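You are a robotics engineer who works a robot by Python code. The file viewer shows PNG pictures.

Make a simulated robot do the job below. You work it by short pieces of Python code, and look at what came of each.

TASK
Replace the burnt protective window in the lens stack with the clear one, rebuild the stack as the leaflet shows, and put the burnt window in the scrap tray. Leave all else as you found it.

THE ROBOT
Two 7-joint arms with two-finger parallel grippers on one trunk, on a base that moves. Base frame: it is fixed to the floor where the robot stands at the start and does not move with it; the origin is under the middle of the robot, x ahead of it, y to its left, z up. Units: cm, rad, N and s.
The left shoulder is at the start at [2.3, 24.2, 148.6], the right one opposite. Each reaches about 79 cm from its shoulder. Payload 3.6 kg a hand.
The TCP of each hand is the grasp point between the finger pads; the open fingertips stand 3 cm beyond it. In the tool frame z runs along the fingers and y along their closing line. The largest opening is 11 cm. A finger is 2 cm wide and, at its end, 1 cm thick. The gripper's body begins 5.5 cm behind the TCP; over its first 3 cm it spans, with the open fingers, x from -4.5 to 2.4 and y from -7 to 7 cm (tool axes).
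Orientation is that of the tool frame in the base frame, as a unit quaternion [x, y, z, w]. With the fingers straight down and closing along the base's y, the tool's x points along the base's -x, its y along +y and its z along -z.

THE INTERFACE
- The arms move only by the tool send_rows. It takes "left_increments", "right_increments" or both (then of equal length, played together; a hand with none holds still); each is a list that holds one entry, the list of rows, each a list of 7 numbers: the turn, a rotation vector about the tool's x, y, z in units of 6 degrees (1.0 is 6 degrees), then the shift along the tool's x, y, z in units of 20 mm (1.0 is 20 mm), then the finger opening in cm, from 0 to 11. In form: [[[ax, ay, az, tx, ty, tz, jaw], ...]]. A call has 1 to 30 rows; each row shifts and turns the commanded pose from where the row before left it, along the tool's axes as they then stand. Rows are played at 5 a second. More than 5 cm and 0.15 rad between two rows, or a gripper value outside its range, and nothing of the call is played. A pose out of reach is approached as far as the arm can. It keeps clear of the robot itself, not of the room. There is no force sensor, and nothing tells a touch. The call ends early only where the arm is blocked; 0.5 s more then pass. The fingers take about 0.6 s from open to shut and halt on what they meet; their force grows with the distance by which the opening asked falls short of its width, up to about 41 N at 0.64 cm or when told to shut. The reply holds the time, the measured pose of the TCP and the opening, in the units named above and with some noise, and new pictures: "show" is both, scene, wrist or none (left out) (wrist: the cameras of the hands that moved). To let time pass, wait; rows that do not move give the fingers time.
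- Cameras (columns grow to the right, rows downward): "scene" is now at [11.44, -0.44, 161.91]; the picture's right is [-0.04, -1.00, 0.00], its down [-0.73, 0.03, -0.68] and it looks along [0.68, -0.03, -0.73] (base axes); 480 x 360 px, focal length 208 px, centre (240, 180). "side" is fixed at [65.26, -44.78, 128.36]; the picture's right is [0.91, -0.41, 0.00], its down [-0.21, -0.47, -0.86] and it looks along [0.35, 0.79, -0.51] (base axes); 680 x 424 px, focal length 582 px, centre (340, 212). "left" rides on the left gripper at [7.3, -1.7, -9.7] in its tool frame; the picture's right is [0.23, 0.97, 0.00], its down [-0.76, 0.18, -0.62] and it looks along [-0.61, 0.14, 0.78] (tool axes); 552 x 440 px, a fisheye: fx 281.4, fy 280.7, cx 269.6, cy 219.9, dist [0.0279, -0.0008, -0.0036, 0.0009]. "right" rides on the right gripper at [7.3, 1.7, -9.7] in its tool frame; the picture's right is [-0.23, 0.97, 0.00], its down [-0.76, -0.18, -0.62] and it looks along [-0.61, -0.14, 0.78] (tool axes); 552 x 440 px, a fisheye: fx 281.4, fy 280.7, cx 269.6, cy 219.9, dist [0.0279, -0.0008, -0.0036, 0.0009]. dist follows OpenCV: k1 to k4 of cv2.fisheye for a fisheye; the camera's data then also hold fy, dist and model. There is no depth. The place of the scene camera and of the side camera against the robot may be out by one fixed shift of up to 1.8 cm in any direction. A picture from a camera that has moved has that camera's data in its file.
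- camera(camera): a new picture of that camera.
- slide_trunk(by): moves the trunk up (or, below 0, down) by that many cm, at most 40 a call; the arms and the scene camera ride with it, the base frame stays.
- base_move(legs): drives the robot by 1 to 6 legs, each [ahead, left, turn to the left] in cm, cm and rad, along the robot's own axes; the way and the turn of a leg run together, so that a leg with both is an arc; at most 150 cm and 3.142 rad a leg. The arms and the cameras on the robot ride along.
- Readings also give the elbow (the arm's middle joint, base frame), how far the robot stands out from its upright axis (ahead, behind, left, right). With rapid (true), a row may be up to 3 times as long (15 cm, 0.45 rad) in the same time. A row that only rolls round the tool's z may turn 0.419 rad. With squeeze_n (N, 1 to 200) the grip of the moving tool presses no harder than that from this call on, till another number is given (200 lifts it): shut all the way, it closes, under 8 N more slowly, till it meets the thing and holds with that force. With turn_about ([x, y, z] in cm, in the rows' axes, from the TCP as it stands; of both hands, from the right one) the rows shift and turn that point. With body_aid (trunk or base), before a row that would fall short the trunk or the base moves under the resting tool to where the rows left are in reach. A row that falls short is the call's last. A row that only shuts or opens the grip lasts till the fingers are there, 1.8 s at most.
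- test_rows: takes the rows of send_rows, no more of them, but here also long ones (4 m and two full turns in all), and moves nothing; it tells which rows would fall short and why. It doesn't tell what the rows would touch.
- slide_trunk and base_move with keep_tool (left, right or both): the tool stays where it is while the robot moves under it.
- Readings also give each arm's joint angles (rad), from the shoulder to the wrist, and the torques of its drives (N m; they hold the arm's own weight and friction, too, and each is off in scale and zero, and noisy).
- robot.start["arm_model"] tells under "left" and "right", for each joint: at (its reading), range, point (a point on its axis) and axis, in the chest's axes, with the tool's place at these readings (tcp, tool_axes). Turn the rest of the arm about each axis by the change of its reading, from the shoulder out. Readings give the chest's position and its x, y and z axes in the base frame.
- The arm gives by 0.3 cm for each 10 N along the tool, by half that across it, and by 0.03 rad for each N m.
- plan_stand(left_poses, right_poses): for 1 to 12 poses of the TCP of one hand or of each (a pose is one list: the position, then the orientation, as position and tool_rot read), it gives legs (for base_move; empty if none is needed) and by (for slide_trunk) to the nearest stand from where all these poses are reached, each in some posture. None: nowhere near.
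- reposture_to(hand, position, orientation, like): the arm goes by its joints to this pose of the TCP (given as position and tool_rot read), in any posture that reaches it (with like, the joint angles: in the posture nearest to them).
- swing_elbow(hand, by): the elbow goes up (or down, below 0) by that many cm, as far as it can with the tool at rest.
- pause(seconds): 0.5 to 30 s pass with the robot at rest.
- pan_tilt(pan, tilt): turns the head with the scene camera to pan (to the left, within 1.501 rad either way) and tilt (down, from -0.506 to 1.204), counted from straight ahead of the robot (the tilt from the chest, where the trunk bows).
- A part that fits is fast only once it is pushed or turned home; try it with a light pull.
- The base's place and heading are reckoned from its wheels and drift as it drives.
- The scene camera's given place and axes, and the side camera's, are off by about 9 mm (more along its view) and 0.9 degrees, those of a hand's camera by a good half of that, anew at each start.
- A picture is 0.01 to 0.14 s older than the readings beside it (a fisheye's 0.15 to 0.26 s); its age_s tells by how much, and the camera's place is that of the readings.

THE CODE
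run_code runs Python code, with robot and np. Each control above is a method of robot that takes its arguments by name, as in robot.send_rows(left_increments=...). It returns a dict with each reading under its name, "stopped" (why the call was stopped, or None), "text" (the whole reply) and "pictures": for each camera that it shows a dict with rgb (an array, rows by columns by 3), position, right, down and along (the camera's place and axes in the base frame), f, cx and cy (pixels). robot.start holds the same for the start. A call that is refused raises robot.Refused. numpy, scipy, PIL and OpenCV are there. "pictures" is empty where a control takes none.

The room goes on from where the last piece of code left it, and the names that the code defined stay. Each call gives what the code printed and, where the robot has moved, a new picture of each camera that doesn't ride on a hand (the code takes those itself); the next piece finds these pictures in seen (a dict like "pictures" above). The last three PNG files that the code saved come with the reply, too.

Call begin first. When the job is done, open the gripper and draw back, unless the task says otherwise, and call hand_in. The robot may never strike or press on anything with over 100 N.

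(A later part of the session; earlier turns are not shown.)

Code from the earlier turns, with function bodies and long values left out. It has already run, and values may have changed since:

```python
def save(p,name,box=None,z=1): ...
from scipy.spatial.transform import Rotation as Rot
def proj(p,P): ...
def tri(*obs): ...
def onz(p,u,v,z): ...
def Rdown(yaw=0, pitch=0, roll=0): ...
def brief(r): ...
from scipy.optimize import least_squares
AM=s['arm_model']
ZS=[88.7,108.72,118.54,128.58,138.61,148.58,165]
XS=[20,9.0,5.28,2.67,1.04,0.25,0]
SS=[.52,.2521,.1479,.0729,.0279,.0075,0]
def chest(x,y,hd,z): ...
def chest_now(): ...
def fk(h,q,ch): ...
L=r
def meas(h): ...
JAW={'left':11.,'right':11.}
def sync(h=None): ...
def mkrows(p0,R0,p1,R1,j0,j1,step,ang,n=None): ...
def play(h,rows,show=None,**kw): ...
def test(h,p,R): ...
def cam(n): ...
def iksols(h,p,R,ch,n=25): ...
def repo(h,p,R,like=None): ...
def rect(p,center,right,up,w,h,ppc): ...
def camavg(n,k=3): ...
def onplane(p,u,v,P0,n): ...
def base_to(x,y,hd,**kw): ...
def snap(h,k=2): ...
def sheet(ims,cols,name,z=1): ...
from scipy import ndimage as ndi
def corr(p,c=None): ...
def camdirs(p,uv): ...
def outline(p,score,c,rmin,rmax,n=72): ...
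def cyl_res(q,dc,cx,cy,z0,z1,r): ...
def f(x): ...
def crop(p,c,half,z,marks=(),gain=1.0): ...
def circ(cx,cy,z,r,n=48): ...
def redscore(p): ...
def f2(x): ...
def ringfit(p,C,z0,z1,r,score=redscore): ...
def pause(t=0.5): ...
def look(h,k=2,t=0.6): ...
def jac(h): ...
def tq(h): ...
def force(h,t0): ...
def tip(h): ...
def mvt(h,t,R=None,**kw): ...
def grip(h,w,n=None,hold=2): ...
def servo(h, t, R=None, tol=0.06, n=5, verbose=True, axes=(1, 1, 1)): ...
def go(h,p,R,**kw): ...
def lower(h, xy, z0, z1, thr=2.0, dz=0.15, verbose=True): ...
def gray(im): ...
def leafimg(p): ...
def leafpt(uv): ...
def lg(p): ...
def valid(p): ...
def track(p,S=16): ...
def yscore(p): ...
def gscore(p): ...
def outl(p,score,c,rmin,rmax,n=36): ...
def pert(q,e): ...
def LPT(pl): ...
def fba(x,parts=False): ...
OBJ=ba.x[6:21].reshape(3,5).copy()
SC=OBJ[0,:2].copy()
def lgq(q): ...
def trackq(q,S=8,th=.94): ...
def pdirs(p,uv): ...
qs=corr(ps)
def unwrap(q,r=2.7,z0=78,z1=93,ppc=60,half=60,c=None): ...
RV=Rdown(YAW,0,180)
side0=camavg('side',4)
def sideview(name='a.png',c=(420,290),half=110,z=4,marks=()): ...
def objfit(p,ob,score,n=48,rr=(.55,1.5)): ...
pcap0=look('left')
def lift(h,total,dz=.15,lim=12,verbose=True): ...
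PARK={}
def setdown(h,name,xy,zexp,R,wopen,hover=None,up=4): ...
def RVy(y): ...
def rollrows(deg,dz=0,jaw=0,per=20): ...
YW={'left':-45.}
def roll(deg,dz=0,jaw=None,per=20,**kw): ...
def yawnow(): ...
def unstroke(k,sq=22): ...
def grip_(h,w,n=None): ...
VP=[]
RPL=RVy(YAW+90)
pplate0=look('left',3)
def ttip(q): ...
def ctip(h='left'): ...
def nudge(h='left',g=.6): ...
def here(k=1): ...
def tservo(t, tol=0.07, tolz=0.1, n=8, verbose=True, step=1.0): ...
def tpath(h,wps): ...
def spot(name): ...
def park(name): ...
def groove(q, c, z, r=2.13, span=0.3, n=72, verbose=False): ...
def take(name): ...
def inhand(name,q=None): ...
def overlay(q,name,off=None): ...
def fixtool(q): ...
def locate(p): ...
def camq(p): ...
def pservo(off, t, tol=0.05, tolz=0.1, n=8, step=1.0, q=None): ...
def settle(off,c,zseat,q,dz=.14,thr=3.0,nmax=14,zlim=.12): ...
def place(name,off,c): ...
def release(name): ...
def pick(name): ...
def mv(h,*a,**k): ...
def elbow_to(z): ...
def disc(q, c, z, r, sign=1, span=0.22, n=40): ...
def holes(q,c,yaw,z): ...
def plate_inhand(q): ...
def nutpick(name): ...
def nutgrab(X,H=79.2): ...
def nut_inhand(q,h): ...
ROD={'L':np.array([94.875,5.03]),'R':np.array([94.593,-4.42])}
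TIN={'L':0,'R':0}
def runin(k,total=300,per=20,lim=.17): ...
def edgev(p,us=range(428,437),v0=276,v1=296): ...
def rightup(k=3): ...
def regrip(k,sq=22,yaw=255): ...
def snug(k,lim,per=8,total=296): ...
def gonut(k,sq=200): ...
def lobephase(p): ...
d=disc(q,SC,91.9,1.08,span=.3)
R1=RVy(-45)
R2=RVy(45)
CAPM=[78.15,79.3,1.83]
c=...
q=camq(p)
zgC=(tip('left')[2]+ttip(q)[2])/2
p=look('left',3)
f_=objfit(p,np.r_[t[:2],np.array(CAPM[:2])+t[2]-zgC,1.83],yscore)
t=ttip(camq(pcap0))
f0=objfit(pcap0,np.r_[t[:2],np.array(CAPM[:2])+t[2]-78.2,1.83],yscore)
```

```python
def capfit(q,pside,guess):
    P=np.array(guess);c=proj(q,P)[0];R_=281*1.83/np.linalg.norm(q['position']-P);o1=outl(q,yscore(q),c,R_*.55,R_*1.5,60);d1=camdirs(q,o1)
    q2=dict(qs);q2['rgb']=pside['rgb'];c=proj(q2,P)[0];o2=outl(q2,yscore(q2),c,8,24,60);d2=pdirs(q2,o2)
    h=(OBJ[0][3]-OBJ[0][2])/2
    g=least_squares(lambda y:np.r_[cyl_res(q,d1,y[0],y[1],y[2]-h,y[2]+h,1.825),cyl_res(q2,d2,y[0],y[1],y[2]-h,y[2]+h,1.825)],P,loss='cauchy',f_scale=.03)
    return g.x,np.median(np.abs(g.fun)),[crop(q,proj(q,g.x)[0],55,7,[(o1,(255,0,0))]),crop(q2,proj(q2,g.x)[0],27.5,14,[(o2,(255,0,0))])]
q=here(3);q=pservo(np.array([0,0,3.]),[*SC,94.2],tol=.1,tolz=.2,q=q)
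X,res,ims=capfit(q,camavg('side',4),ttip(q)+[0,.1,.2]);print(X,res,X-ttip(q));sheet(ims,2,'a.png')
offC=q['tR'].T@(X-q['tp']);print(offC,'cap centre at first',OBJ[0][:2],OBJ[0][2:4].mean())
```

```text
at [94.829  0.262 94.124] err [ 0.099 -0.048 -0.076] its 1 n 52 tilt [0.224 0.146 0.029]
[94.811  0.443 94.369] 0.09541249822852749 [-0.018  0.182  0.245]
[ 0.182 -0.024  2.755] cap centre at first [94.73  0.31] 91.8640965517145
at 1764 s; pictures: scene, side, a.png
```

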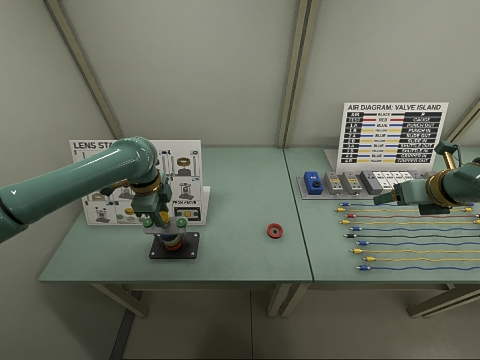

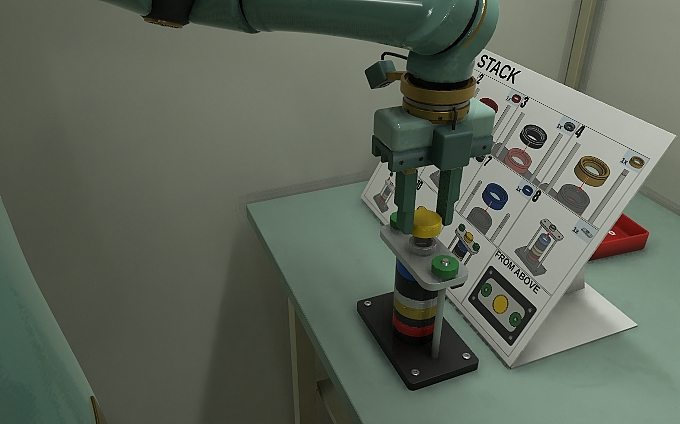

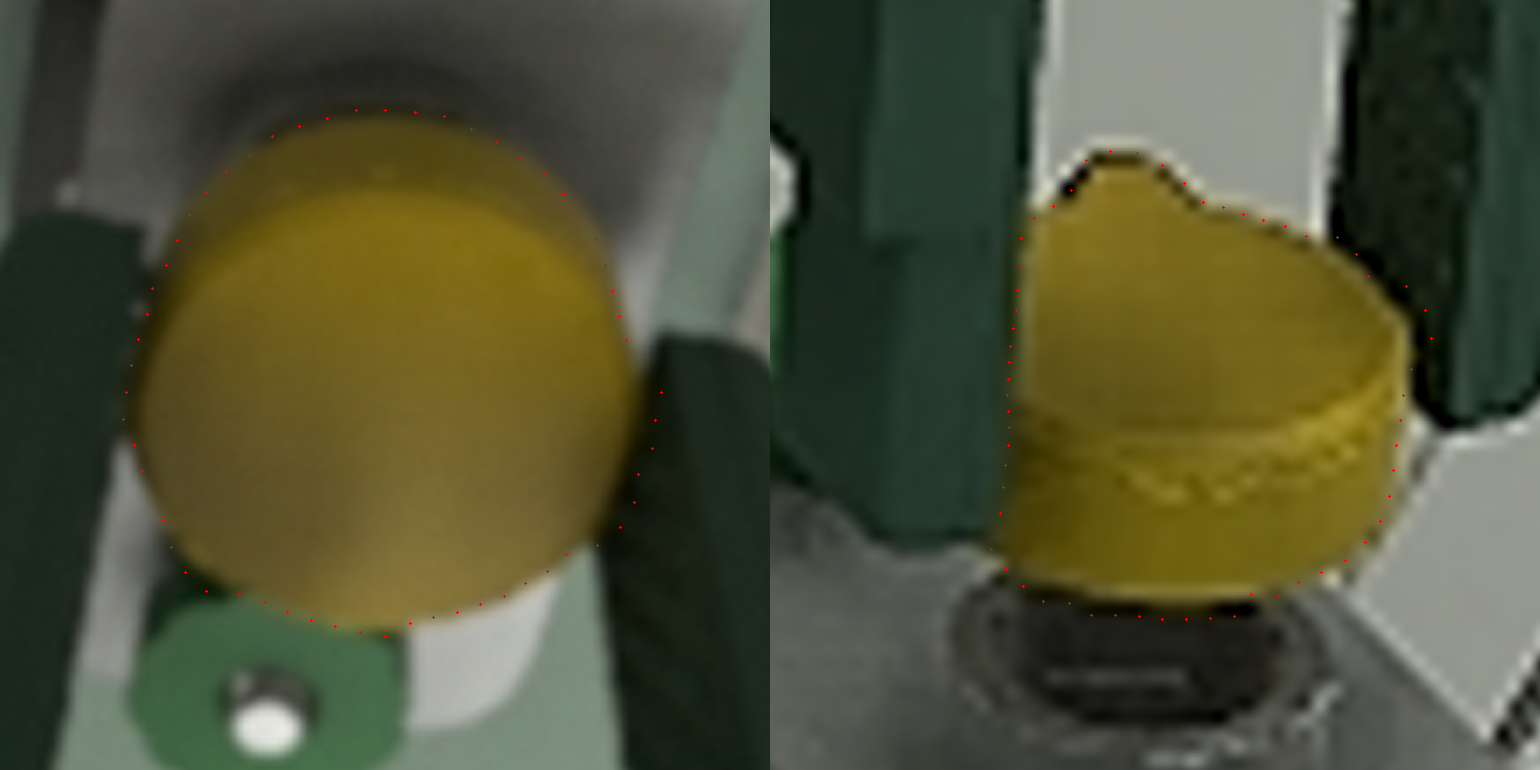

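```python
print(meas('left'), tip('left'), JAW)
```

```text
(array([94.76,  0.16, 96.98]), array([[ 0.028,  1.   , -0.003],
       [ 1.   , -0.028,  0.006],
       [ 0.006, -0.003, -1.   ]])) [94.752  0.177 93.98 ] {'left': 0, 'right': 7.5}
at 1764 s; pictures: none, as the robot has not moved
```

```python
off=np.array([0.13,-0.03,3.4]); q=pservo(off,[94.75,.32,92.4],tol=.04)
print(ttip(q))
sheet([crop(side0,(425,280),75,6,gain=1.3),sideview(None,(425,280),75,6)],2,'a.png')
save(q['rgb'],'b.png') if False else None
from PIL import Image
Image.fromarray(q['rgb'].astype(np.uint8)).resize((1104,880),Image.LANCZOS).save('b.png')
```

```text
at [94.78   0.357 92.368] err [ 0.03   0.037 -0.032] its 7 n 51 tilt [0.227 0.116 0.058]
[94.807  0.224 92.768]
at 1772 s; pictures: scene, side, a.png, b.png
```

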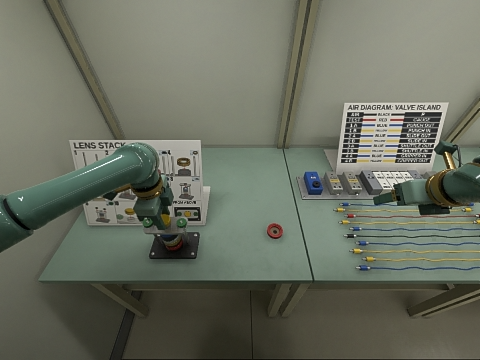

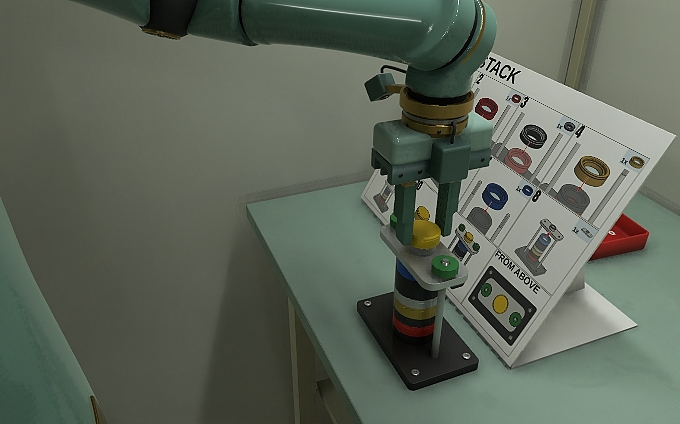

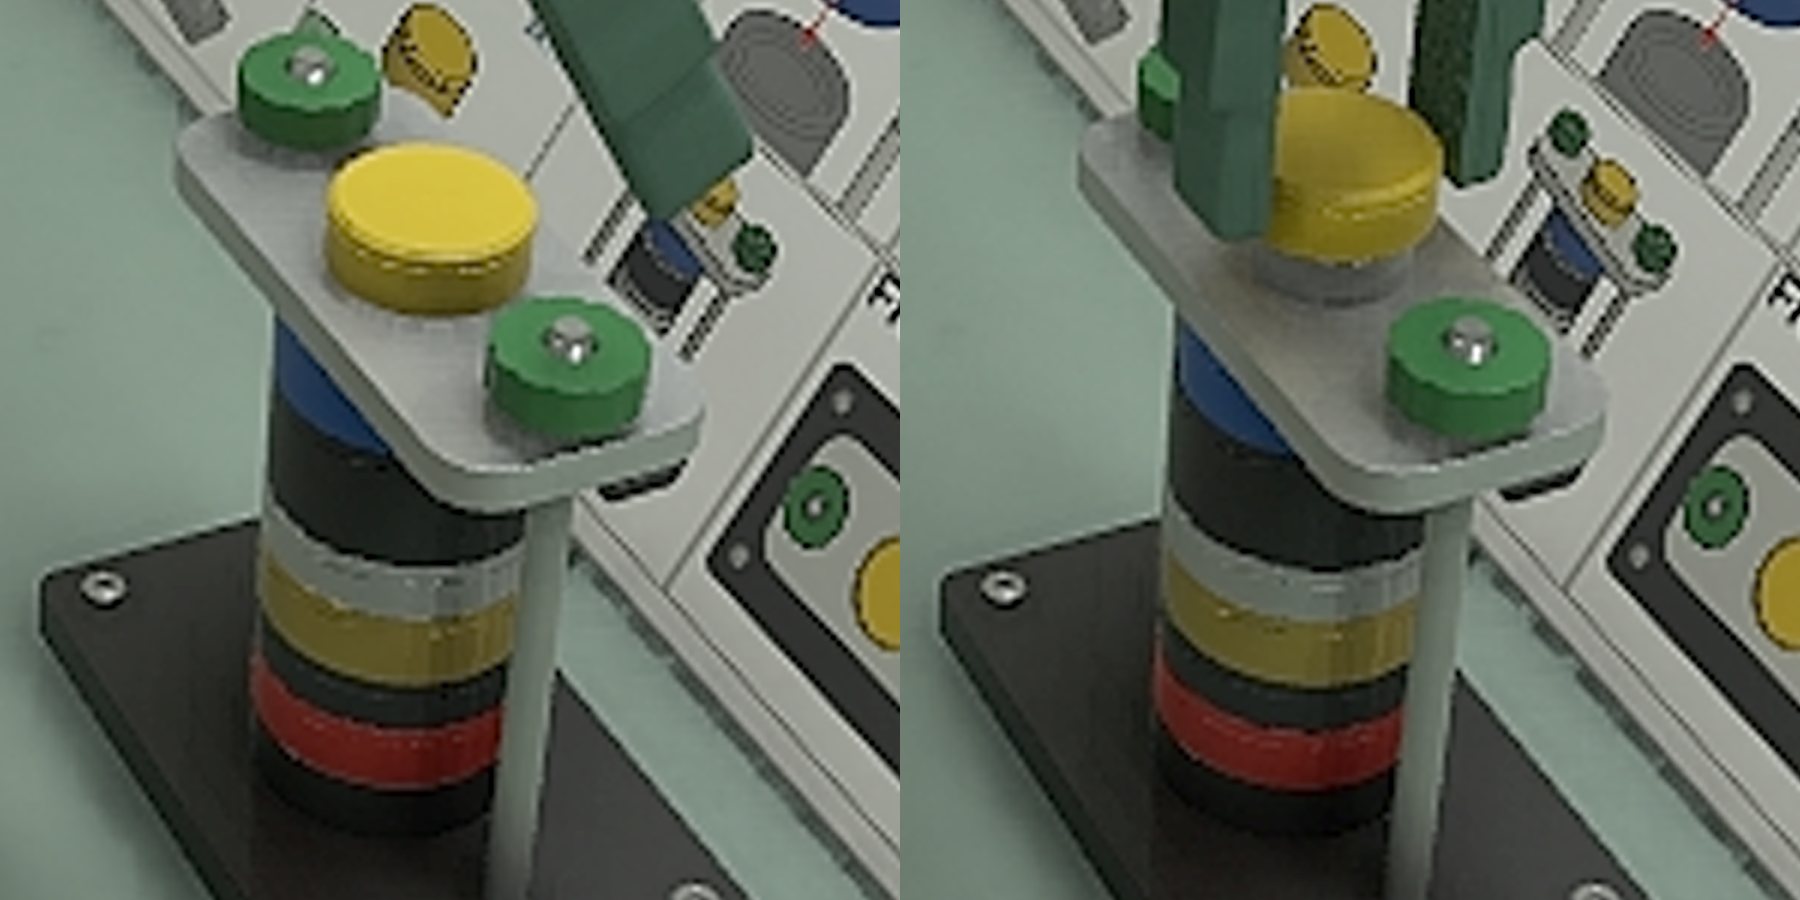

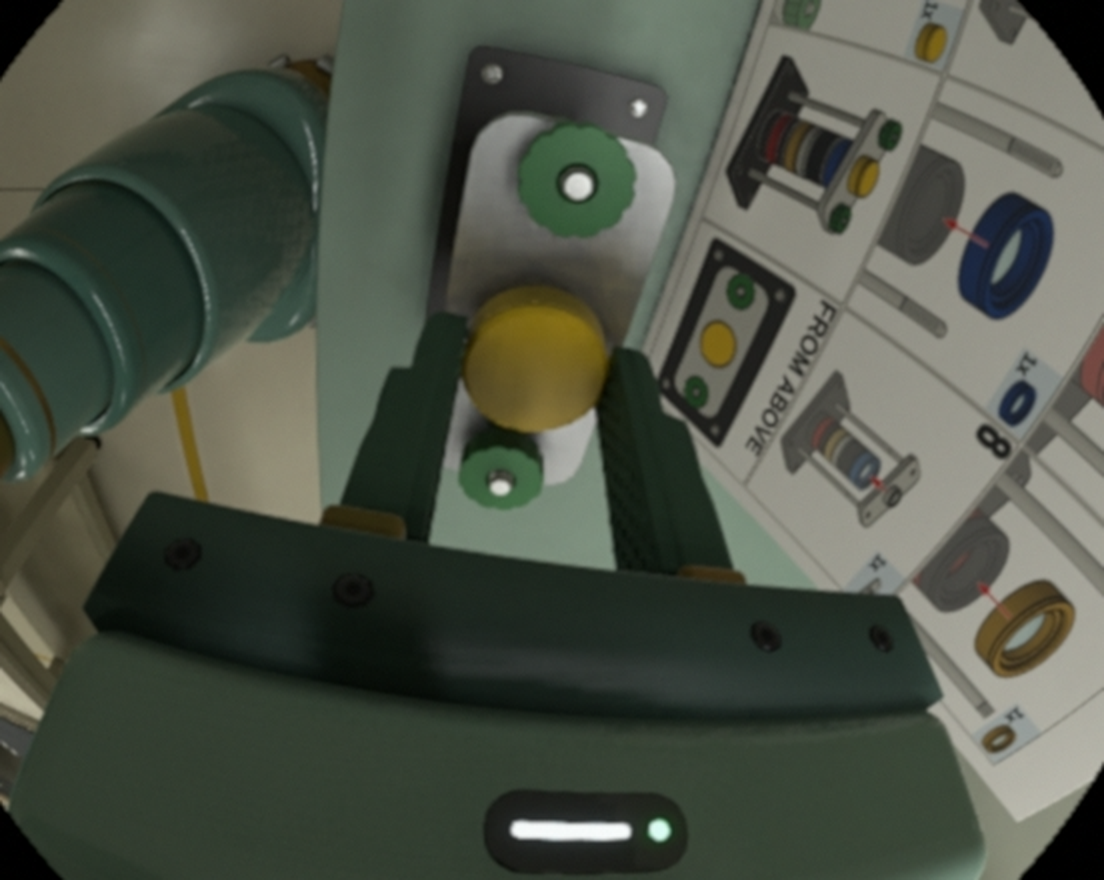

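```python
q,h,F=settle(off,[94.75,.32],91.17,q)
print(ttip(q))
sheet([crop(side0,(425,280),75,6,gain=1.3),sideview(None,(425,280),75,6)],2,'a.png')
```

```text
above seat 1.00 xy [0.007 0.021] F [ 0.628 -0.616 -0.361]
  above seat 0.89 xy [ 0.011 -0.059] F [ 0.006 -0.087 -0.2  ]
  above seat 0.76 xy [-0.017 -0.071] F [ 2.204 -0.712 -0.135]
  above seat 0.59 xy [-0.01  -0.028] F [ 3.097 -2.799  0.669]
  above seat 0.46 xy [-0.016 -0.042] F [ 1.886 -0.163  1.179]
  above seat 0.34 xy [-0.014 -0.032] F [ 2.67  -1.821  1.523]
  above seat 0.15 xy [-0.014 -0.034] F [ 2.479 -2.148  1.419]
  above seat 0.02 xy [-0.017 -0.023] F [ 2.845 -1.862  1.414]
  above seat -0.01 xy [-0.004 -0.02 ] F [ 0.979 -1.876  2.886]
  above seat -0.01 xy [-0.007 -0.018] F [ 1.724 -1.405  6.495]
[94.769  0.171 91.559]
at 1784 s; pictures: scene, side, a.png
```

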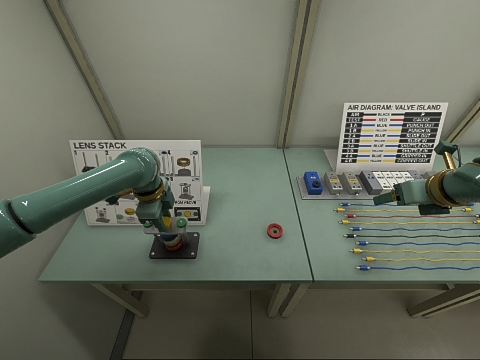

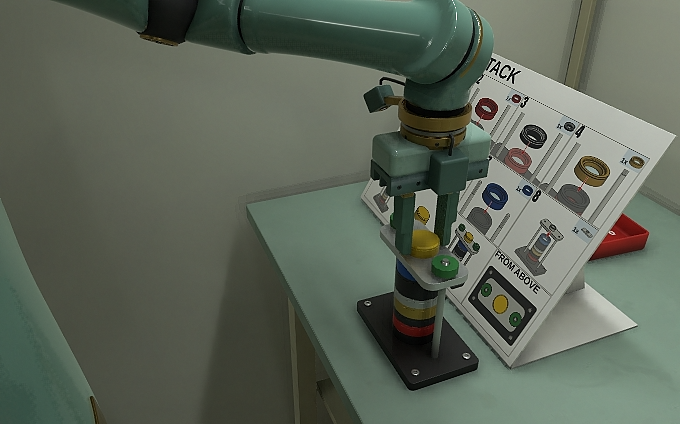

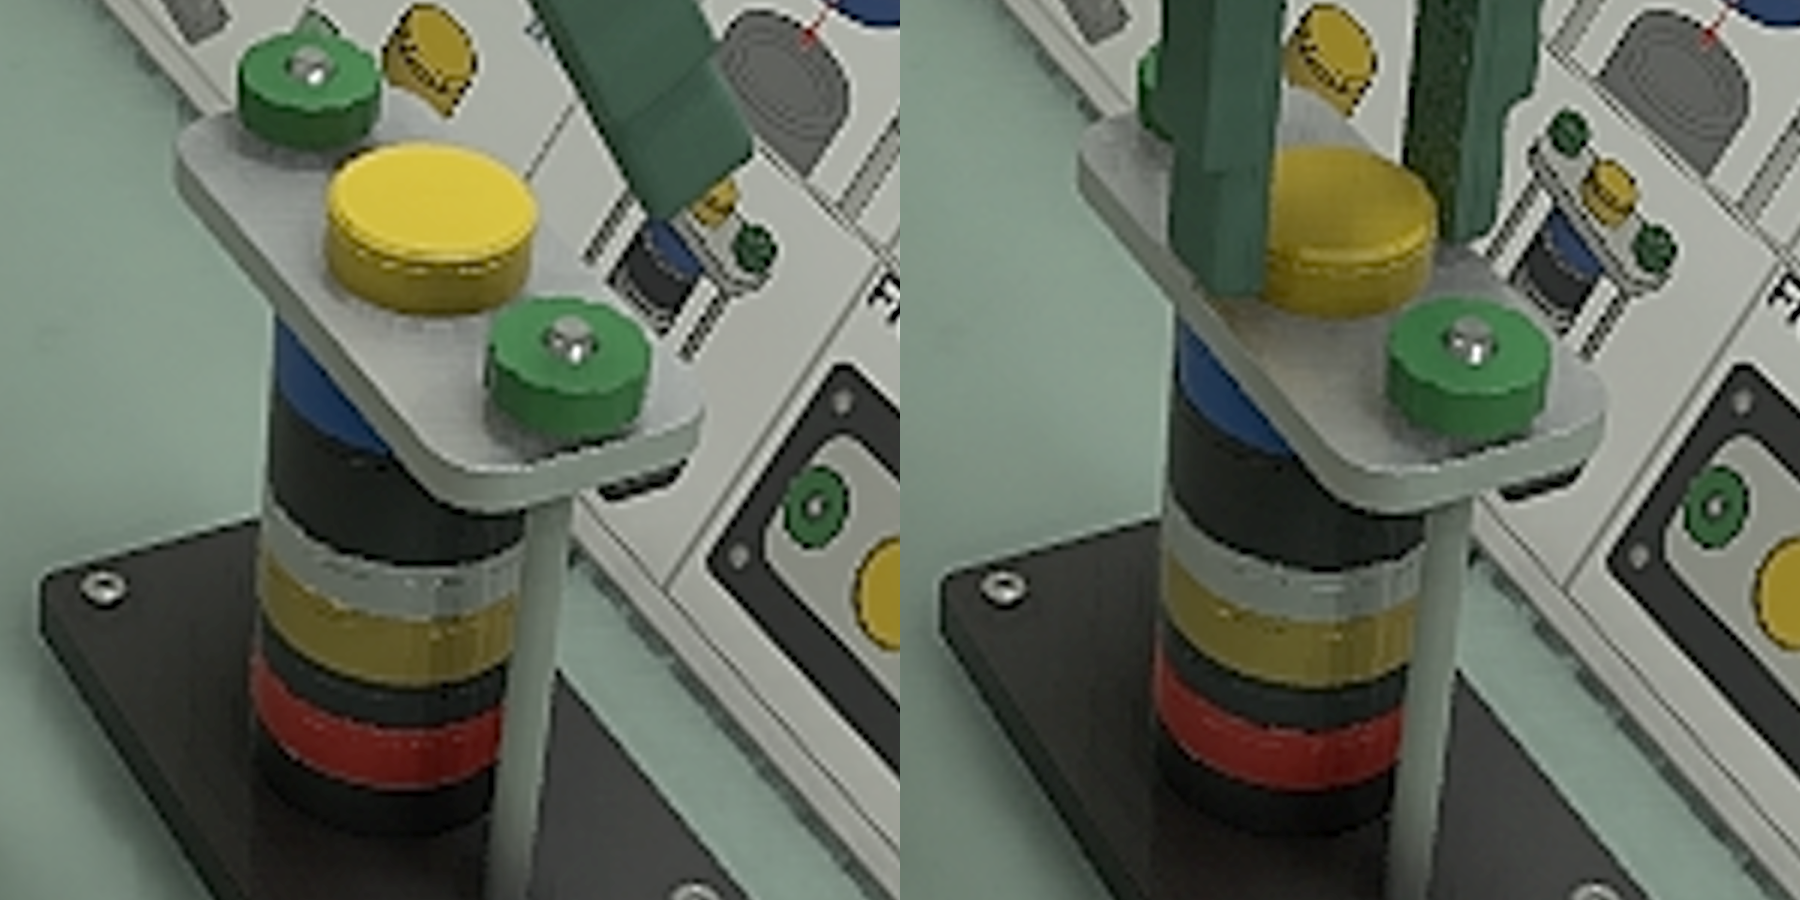

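```python
mv('left',d=[0,0,0.15],quiet=True);pause()
grip('left',5.0)
mv('left',d=[0,0,3],quiet=True,step=1.0)
mv('left',d=[0,0,5],quiet=True);pause()
q=here()
sheet([crop(side0,(425,280),75,6,gain=1.3),sideview(None,(425,280),75,6)],2,'a.png')
Image.fromarray(q['rgb'].astype(np.uint8)).resize((1104,880),Image.LANCZOS).save('b.png')
brief(L)
```

```text
grip 5.0
stopped None | time_s 1789.7 | left_position [94.77, 0.14, 102.51] | left_tool_rot [0.717, 0.697, 0.0, -0.001] | left_grip_width 5.0 | left_elbow [75.21, 21.38, 120.04] | right_position [92.23, -59.94, 103.72] | right_tool_rot [0.966, 0.002, 0.26, -0.002] | right_grip_width 7.48 | right_joint angles [1.941, 1.347, -2.208, 2.065, -2.384, 1.012, 0.651] | right_elbow [60.16, -75.38, 130.18] | trunk travel left (down, up) [-40.4, 35.9] | robot x, y, heading [46.87, -21.17, -0.011] | stands out [53.3, 32.4, 50.4, 61.2] | chest position [49.35, -21.21, 129.08] | chest x [0.9974, -0.0114, -0.071]
at 1790 s; pictures: scene, side, a.png, b.png
```

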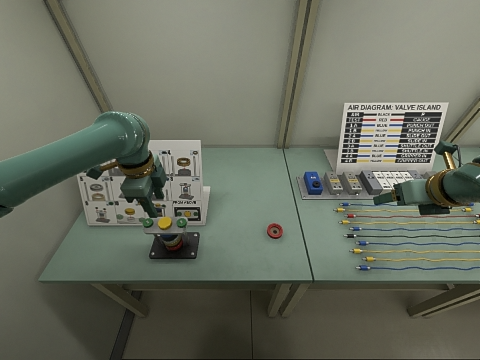

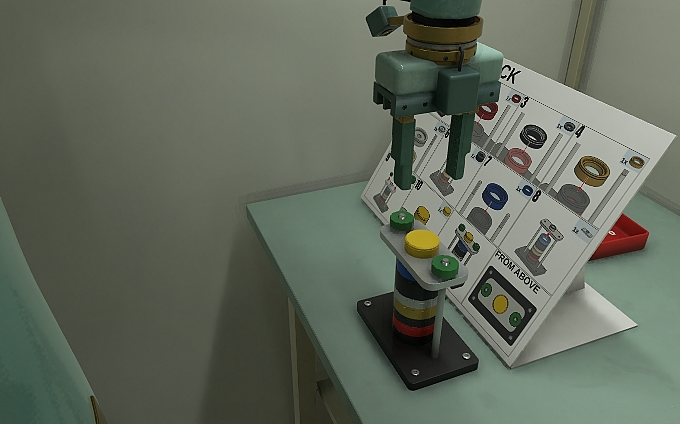

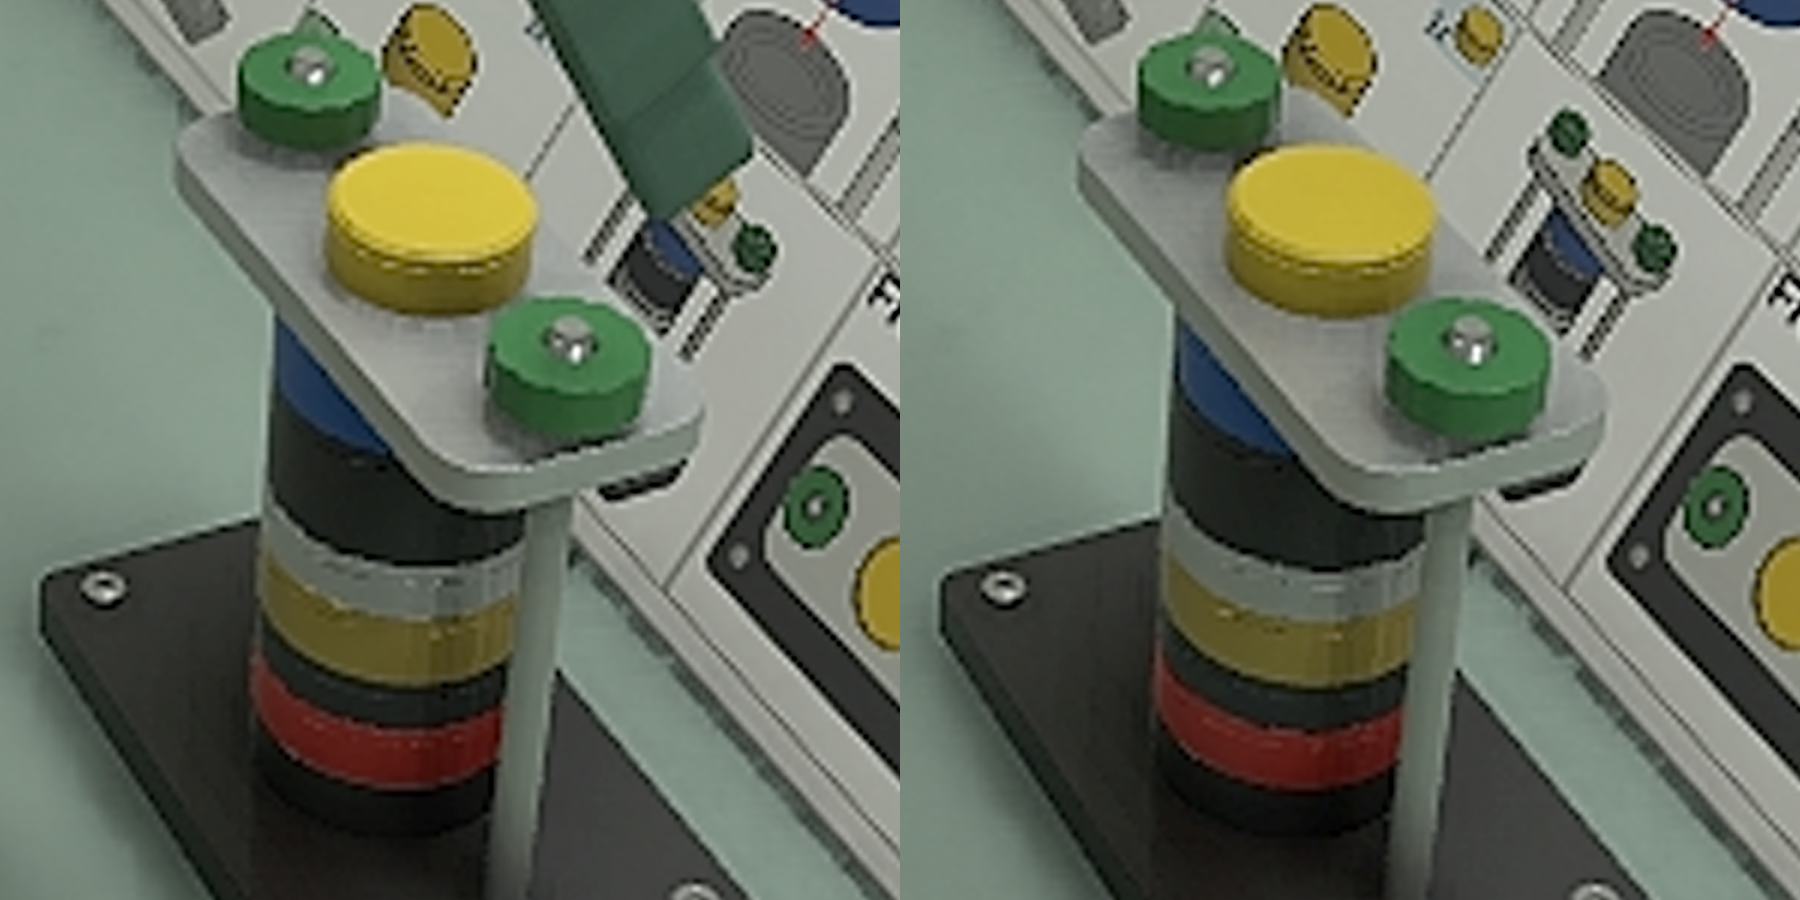

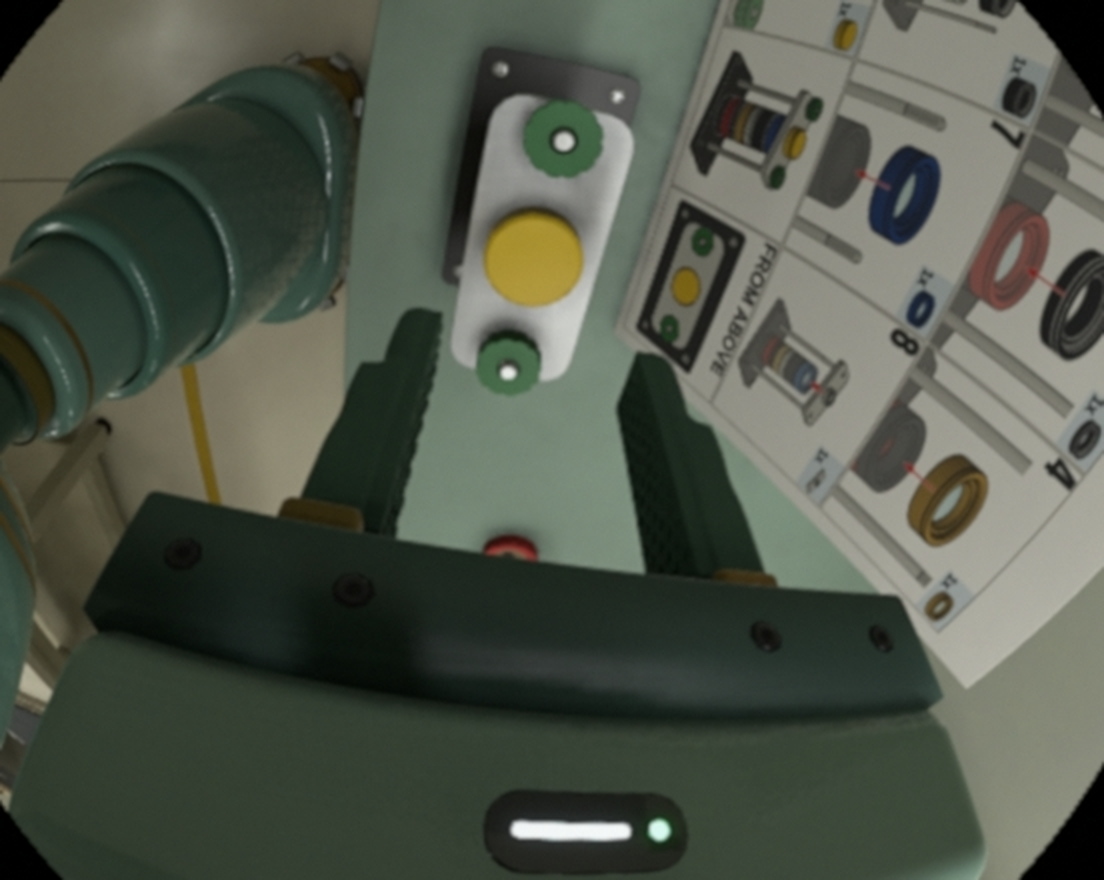

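```python
print(test('left',[86,2,106],RPL))
go('left',[86,2,106],RPL,quiet=True,step=2.5)
print(L['left_joint angles'],L['left_elbow'])
print(test('left',[70,8,102],RPL))
go('left',[70,8,102],RPL,quiet=True,step=2.5)
print(L['left_joint angles'],L['left_elbow'],L['stands out'])
for p_,R_ in [([108,-34,108],Rdown(50,80,180)),([112,-32,106],Rdown(55,85,180)),([115,-30,104],Rdown(60,90,180))]:
    print(p_,test('right',p_,R_))
```

```text
every row is in reach
[1.285, 0.955, -1.283, 2.115, 2.079, -2.051, 0.223] [71.24, 26.37, 122.62]
left hand would fall short: row 4, 5 (row 4: joint 4 at its end (1 is at the shoulder); short by 1.5 cm and 0.0 rad; the last pose is in reach with the trunk moved by 10.0 cm; with body_aid the robot looks for a place from which the rows are in reach)
NOT DONE: left hand would fall short: row 4, 5 (row 4: joint 4 at its end (1 is at the shoulder); short by 1.5 cm and 0.0 rad; the last pose is in reach with the trunk moved by 10.0 cm; with body_aid the robot looks for a place from which the rows are in reach)
[1.285, 0.955, -1.283, 2.115, 2.079, -2.051, 0.223] [71.24, 26.37, 122.62] [48.8, 32.4, 54.8, 61.2]
[108, -34, 108] every row is in reach
[112, -32, 106] every row is in reach
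[115, -30, 104] every row is in reach
at 1791 s; pictures: scene, side
```

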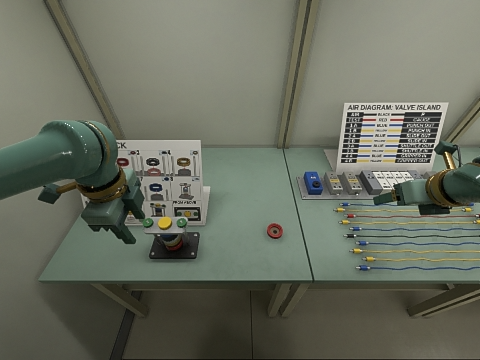

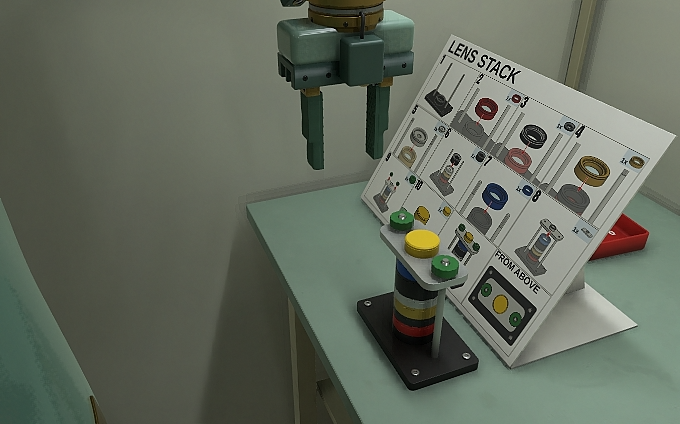

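```python
go('right',[100,-45,106],Rdown(25,55,180),quiet=True,step=2.5)
print(L['right_joint angles'],L['right_elbow'])
go('right',[115,-30,104],Rdown(60,90,180),quiet=True,step=2.5)
print(L['right_joint angles'],L['right_elbow'])
T1=look('right',3)
Image.fromarray(T1['rgb'].astype(np.uint8)).resize((1656,1320),Image.LANCZOS).save('b.png')
```

```text
[1.607, 1.079, -1.939, 1.997, -2.84, 0.588, 1.025] [67.82, -71.76, 127.13]
[1.232, 0.192, -1.695, 0.389, -2.449, -1.096, 1.3] [79.6, -49.07, 115.96]
at 1796 s; pictures: scene, side, b.png
```

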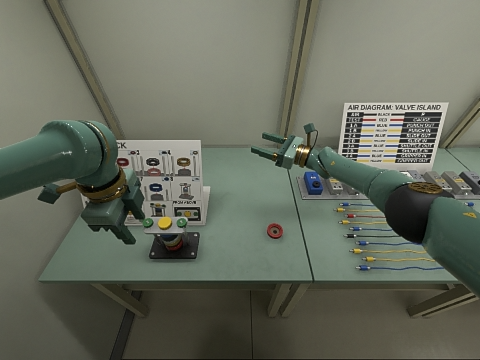

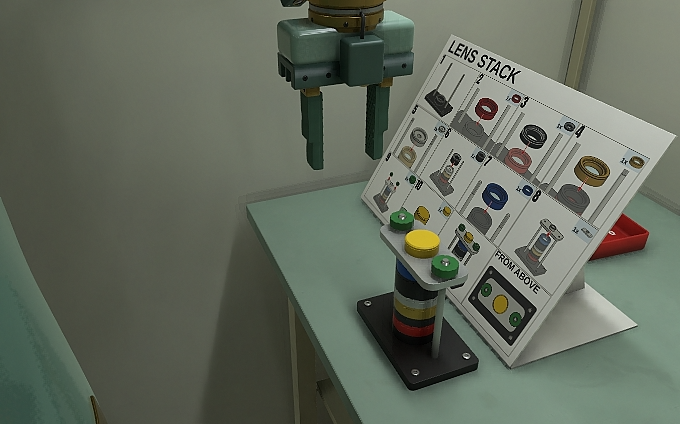

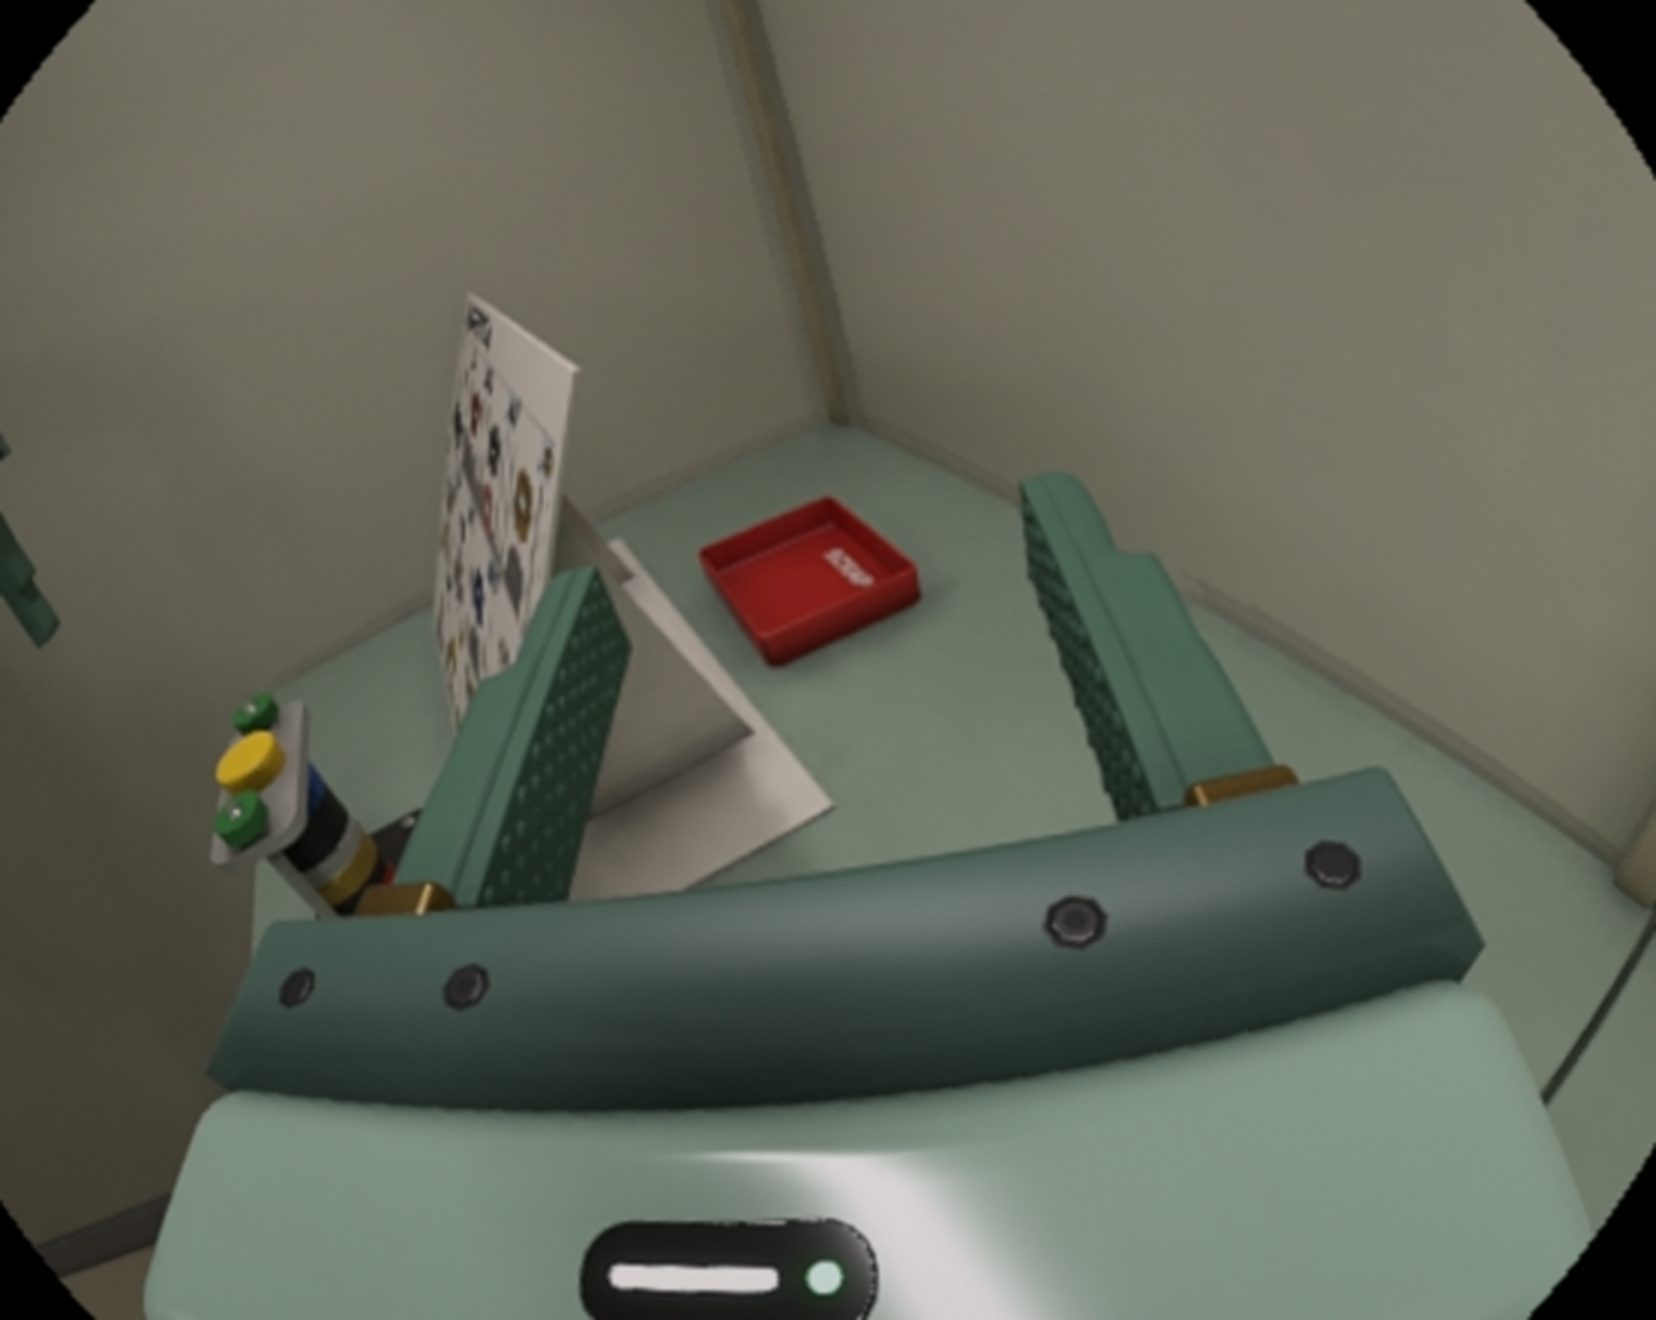

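```python
q1=corr(T1)
f=lambda u,v:((u+.5)/3-.5,(v+.5)/3-.5)
for n,(u,v),z in [('tray near bottom',(775,666),78),('tray right bottom',(921,596),78),('rim near',(768,638),80.7),('rim right',(917,567),80.7),('rim far',(830,497),80.7),('rim left',(699,551),80.7),('foot near',(834,803),78.2),('foot far',(620,539),78.2),('strut1',(755,733),78.3),('strut2',(635,578),78.3),('leaf top near',(579,369),105),('leaf top far',(470,294),105)]:
    print(n,onz(q1,*f(u,v),z))
sv=sideview(None,(600,260),80,6)
sheet([sv],1,'a.png')
S=corr(look('side',2)) if False else None
```

```text
tray near bottom [125.146   4.991  78.   ]
tray right bottom [136.752   4.228  78.   ]
rim near [125.122   4.433  80.7  ]
rim right [136.629   3.806  80.7  ]
rim far [138.157  18.443  80.7  ]
rim left [126.463  19.697  80.7  ]
foot near [121.812  -8.704  78.2  ]
foot far [123.053  33.934  78.2  ]
strut1 [120.977  -0.474  78.3  ]
strut2 [121.655  25.03   78.3  ]
leaf top near [116.999 -11.387 105.   ]
leaf top far [118.279  29.844 105.   ]
at 1796 s; pictures: a.png
```

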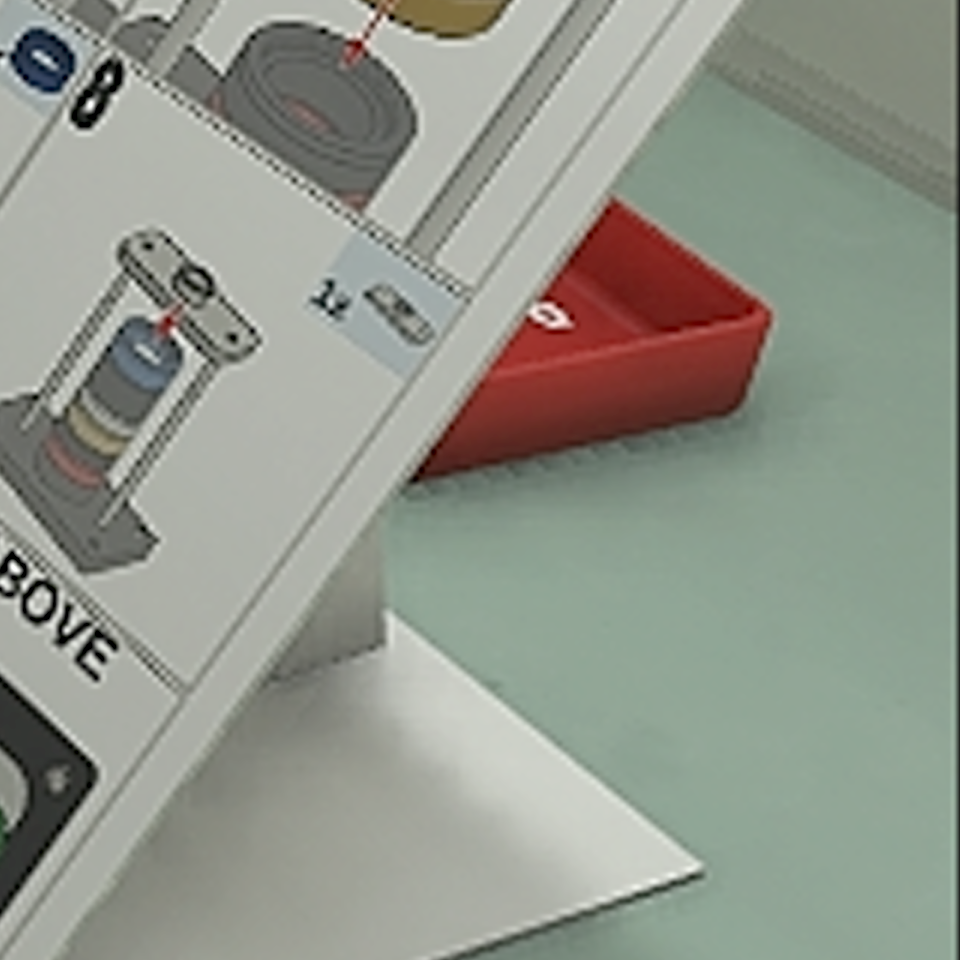

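```python
S=camavg('side',2)
try: S=corr(S)
except Exception as e: print('corr',e)
print('rim right',tri((q1,*f(917,567)),(S,648.6,232.0)))
print('bottom right',tri((q1,*f(921,596)),(S,520+742/6,180+405/6)))
print('foot',tri((q1,*f(834,803)),(S,520+704/6,180+868/6)))
print('leaf top',tri((q1,*f(579,369)),(S,676.5,135)))
print(ZS,XS,SS)
a,B,pts=fk('right',L['right_joint angles'],chest_now());print(a,pts,L['right_elbow'])
```

```text
corr 'hand'
rim right (array([135.815,   2.394,  82.045]), [0.29, 0.29])
bottom right (array([135.672,   2.34 ,  79.587]), [0.12, 0.12])
foot (array([121.555,  -9.482,  79.218]), [0.12, 0.12])
leaf top (array([117.471,  -9.46 , 105.017]), [0.46, 0.46])
[88.7, 108.72, 118.54, 128.58, 138.61, 148.58, 165] [20, 9.0, 5.28, 2.67, 1.04, 0.25, 0] [0.52, 0.2521, 0.1479, 0.0729, 0.0279, 0.0075, 0]
[115.106 -29.97  103.895] [[ 51.239 -38.571 128.9  ]
 [ 51.162 -45.38  128.899]
 [ 59.57  -47.274 125.26 ]
 [ 79.6   -48.875 116.209]
 [ 88.366 -50.035 112.304]
 [105.66  -46.455 103.851]
 [108.393 -41.682 103.864]] [79.66, -48.98, 116.22]
at 1796 s; pictures: none, as the robot has not moved
```

```python
S=corr(snap('side',2))
print('rim right',tri((q1,*f(917,567)),(S,648.6,232.0)))
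print('bottom right',tri((q1,*f(921,596)),(S,520+742/6,180+405/6)))
print('foot',tri((q1,*f(834,803)),(S,520+704/6,180+868/6)))
print('leaf top',tri((q1,*f(579,369)),(S,676.5,135)))
from scipy.spatial import cKDTree
def quad(a,b,c,d,n=60,m=60):
    a,b,c,d=map(lambda v:np.array(v,float),(a,b,c,d));s,t=np.meshgrid(np.linspace(0,1,n),np.linspace(0,1,m));s=s.ravel()[:,None];t=t.ravel()[:,None]
    return (1-s)*(1-t)*a+s*(1-t)*b+s*t*c+(1-s)*t*d
LEAF=np.r_[quad([102.5,-9.3,78],[103.8,33.5,78],[118.6,33,105],[117.3,-9.8,105]),quad([121,-.5,78],[121.7,25,78],[114,25,98],[113.3,-.5,98],30,30),quad([121,-.5,78],[102.8,-.5,78],[113.3,-.5,98],[113.3,-.5,98],25,25)]
STK=np.r_[quad([91.5,-8,93],[98,-8,93],[98,8,93],[91.5,8,93],10,20),quad([94.7,-8,78],[94.7,8,78],[94.7,8,93],[94.7,-8,93],15,15)]
OBS=cKDTree(np.r_[LEAF,STK])
def spheres(h,q,ch):
    a,B,pts=fk(h,q,ch);S_=[]
    for t in np.linspace(0,1,7):S_.append([*(pts[1]*(1-t)+pts[3]*t),7.0])
    for t in np.linspace(0,1,9)[1:]:S_.append([*(pts[3]*(1-t)+pts[5]*t),6.5-1.8*t])
    for z in(-16,-13):S_.append([*(a+B@[0,0,z]),4.7])
    for y in(-4,0,4):
        for z in(-8,-10.5):S_.append([*(a+B@[-.5,y,z]),4.0])
    S_.append([*(a+B@[8,1.7 if h=='right' else -1.7,-10.7]),3.5])
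    return np.array(S_),a,B,pts
def clear(h,q,ch):
    S_,a,B,pts=spheres(h,q,ch);return OBS.query(S_[:,:3])[0]-S_[:,3],S_,a,B,pts
rg=np.array(AM['right']['range'])
def plan(pitch,tipT,X=58,seed=0,hdmax=1.6,zmin=110):
    r_=np.random.default_rng(seed)
    def res(v):
        q=v[:7];Y,H,Z,yaw=v[7:];ch=chest(X,Y,H,Z);c,S_,a,B,pts=clear('right',q,ch);R=Rdown(yaw,pitch,180)
        mg=np.minimum(q-rg[:,0],rg[:,1]-q)
        return np.r_[5*(a+3*B[:,2]-tipT),100*Rot.from_matrix(B@R.T).as_rotvec(),.3*np.maximum(0,9-c),.5*np.maximum(0,84-(S_[:15,2]-S_[:15,3])),4*np.maximum(0,.35-mg),4*max(0,.6-q[3])]
    v0=np.r_[np.array([1.232,0.192,-1.695,0.8,-2.449,-1.096,1.3])+r_.normal(0,.3,7),-35,1.1,115,65]
    lo=np.r_[rg[:,0]+.03,-55,0,zmin,20];hi=np.r_[rg[:,1]-.03,-15,hdmax,135,100]
    o=least_squares(res,np.clip(v0,lo+.01,hi-.01),bounds=(lo,hi),max_nfev=80,x_scale=np.r_[[1]*7,30,1,30,50])
    v=o.x;ch=chest(X,v[7],v[8],v[9]);c,S_,a,B,pts=clear('right',v[:7],ch)
    print('pitch',pitch,'cost %.2f'%o.cost,'q',v[:7].round(2),'Y,H,Z,yaw',v[7:].round(2),'clear %.1f at %d'%(c.min(),c.argmin()),'err %.2f'%np.linalg.norm(a+3*B[:,2]-tipT),'sh',pts[1].round(0),'el',pts[3].round(0),'wr',pts[5].round(0))
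    return v
for pit in(35,45,55):
    for s in range(2): plan(pit,np.array([131,9.5,79.4]),seed=s)
```

```text
rim right (array([136.677,   3.892,  80.317]), [0.27, 0.27])
bottom right (array([136.528,   3.821,  77.801]), [0.42, 0.42])
foot (array([121.922,  -8.381,  77.606]), [0.17, 0.17])
leaf top (array([117.441,  -8.608, 104.194]), [0.19, 0.19])
pitch 35 cost 12.27 q [ 0.99  1.57 -2.22  0.94 -2.34 -0.92  1.27] Y,H,Z,yaw [-15.     1.58 121.63  97.36] clear 0.7 at 9 err 0.09 sh [ 82.  -9. 121.] el [113.  -8. 119.] wr [133.  -3.  98.]
pitch 35 cost 4.97 q [ 0.95  1.12 -0.63  1.08 -1.84  1.28 -1.2 ] Y,H,Z,yaw [-25.27   1.17 110.    96.78] clear 3.7 at 9 err 0.05 sh [ 84. -25. 110.] el [114. -25. 100.] wr [133.  -3.  97.]
pitch 45 cost 8.34 q [ 1.78  0.87 -2.38  0.67 -2.83 -0.92  1.86] Y,H,Z,yaw [-34.28   1.17 110.    99.12] clear 2.4 at 9 err 0.08 sh [ 84. -34. 110.] el [113. -23. 107.] wr [133.  -6.  95.]
pitch 45 cost 8.34 q [ 1.79  0.88 -2.38  0.67 -2.83 -0.92  1.86] Y,H,Z,yaw [-34.34   1.17 110.    99.1 ] clear 2.4 at 9 err 0.08 sh [ 84. -34. 110.] el [113. -23. 107.] wr [133.  -6.  95.]
pitch 55 cost 3.11 q [ 1.7   1.02 -2.2   0.81 -2.75 -0.85  1.62] Y,H,Z,yaw [-32.03   1.17 110.    98.16] clear 5.2 at 9 err 0.04 sh [ 84. -32. 110.] el [115. -25. 106.] wr [134.  -8.  92.]
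pitch 55 cost 3.11 q [ 1.7   1.02 -2.2   0.81 -2.75 -0.85  1.62] Y,H,Z,yaw [-32.03   1.17 110.    98.16] clear 5.2 at 9 err 0.04 sh [ 84. -32. 110.] el [115. -25. 106.] wr [134.  -8.  92.]
at 1796 s; pictures: none, as the robot has not moved
```

```python
RT=Rdown(15,55,180)
print(tpath('right',[([104,-38,100],Rdown(30,65,180)),([98.5,-33.6,88],RT),([99.8,-33.3,79.1],RT)]))
go('right',[102,-39,103],Rdown(30,65,180),quiet=True,step=2.5)
print(L['right_joint angles'],L['right_elbow'])
go('right',np.array([98,-33.8,87])-3*RT[:,2],RT,quiet=True,step=2.5)
print(L['right_joint angles'],L['right_elbow'])
B1=look('right',3)
print(ringfit(B1,[99,-33.5],78.3,79.7,2.7))
Image.fromarray(B1['rgb'].astype(np.uint8)).resize((1104,880),Image.LANCZOS).save('b.png')
```

```text
every row is in reach
[0.7, 0.838, -0.948, 1.868, -2.855, 0.616, 0.442] [65.94, -67.05, 111.66]
NOT DONE: right hand would fall short: row 1, 2, 3, 4, 5 (row 1: joint 5 at its end (1 is at the shoulder); short by 0.5 cm and 0.017 rad; another posture of the arm reaches the last pose; with body_aid the robot looks for a place from which the rows are in reach)
[0.7, 0.838, -0.948, 1.868, -2.855, 0.616, 0.442] [65.94, -67.05, 111.66]
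(array([ 99.993, -32.596,   2.7  ]), np.float64(0.6938891034325598))
at 1799 s; pictures: scene, side, b.png
```

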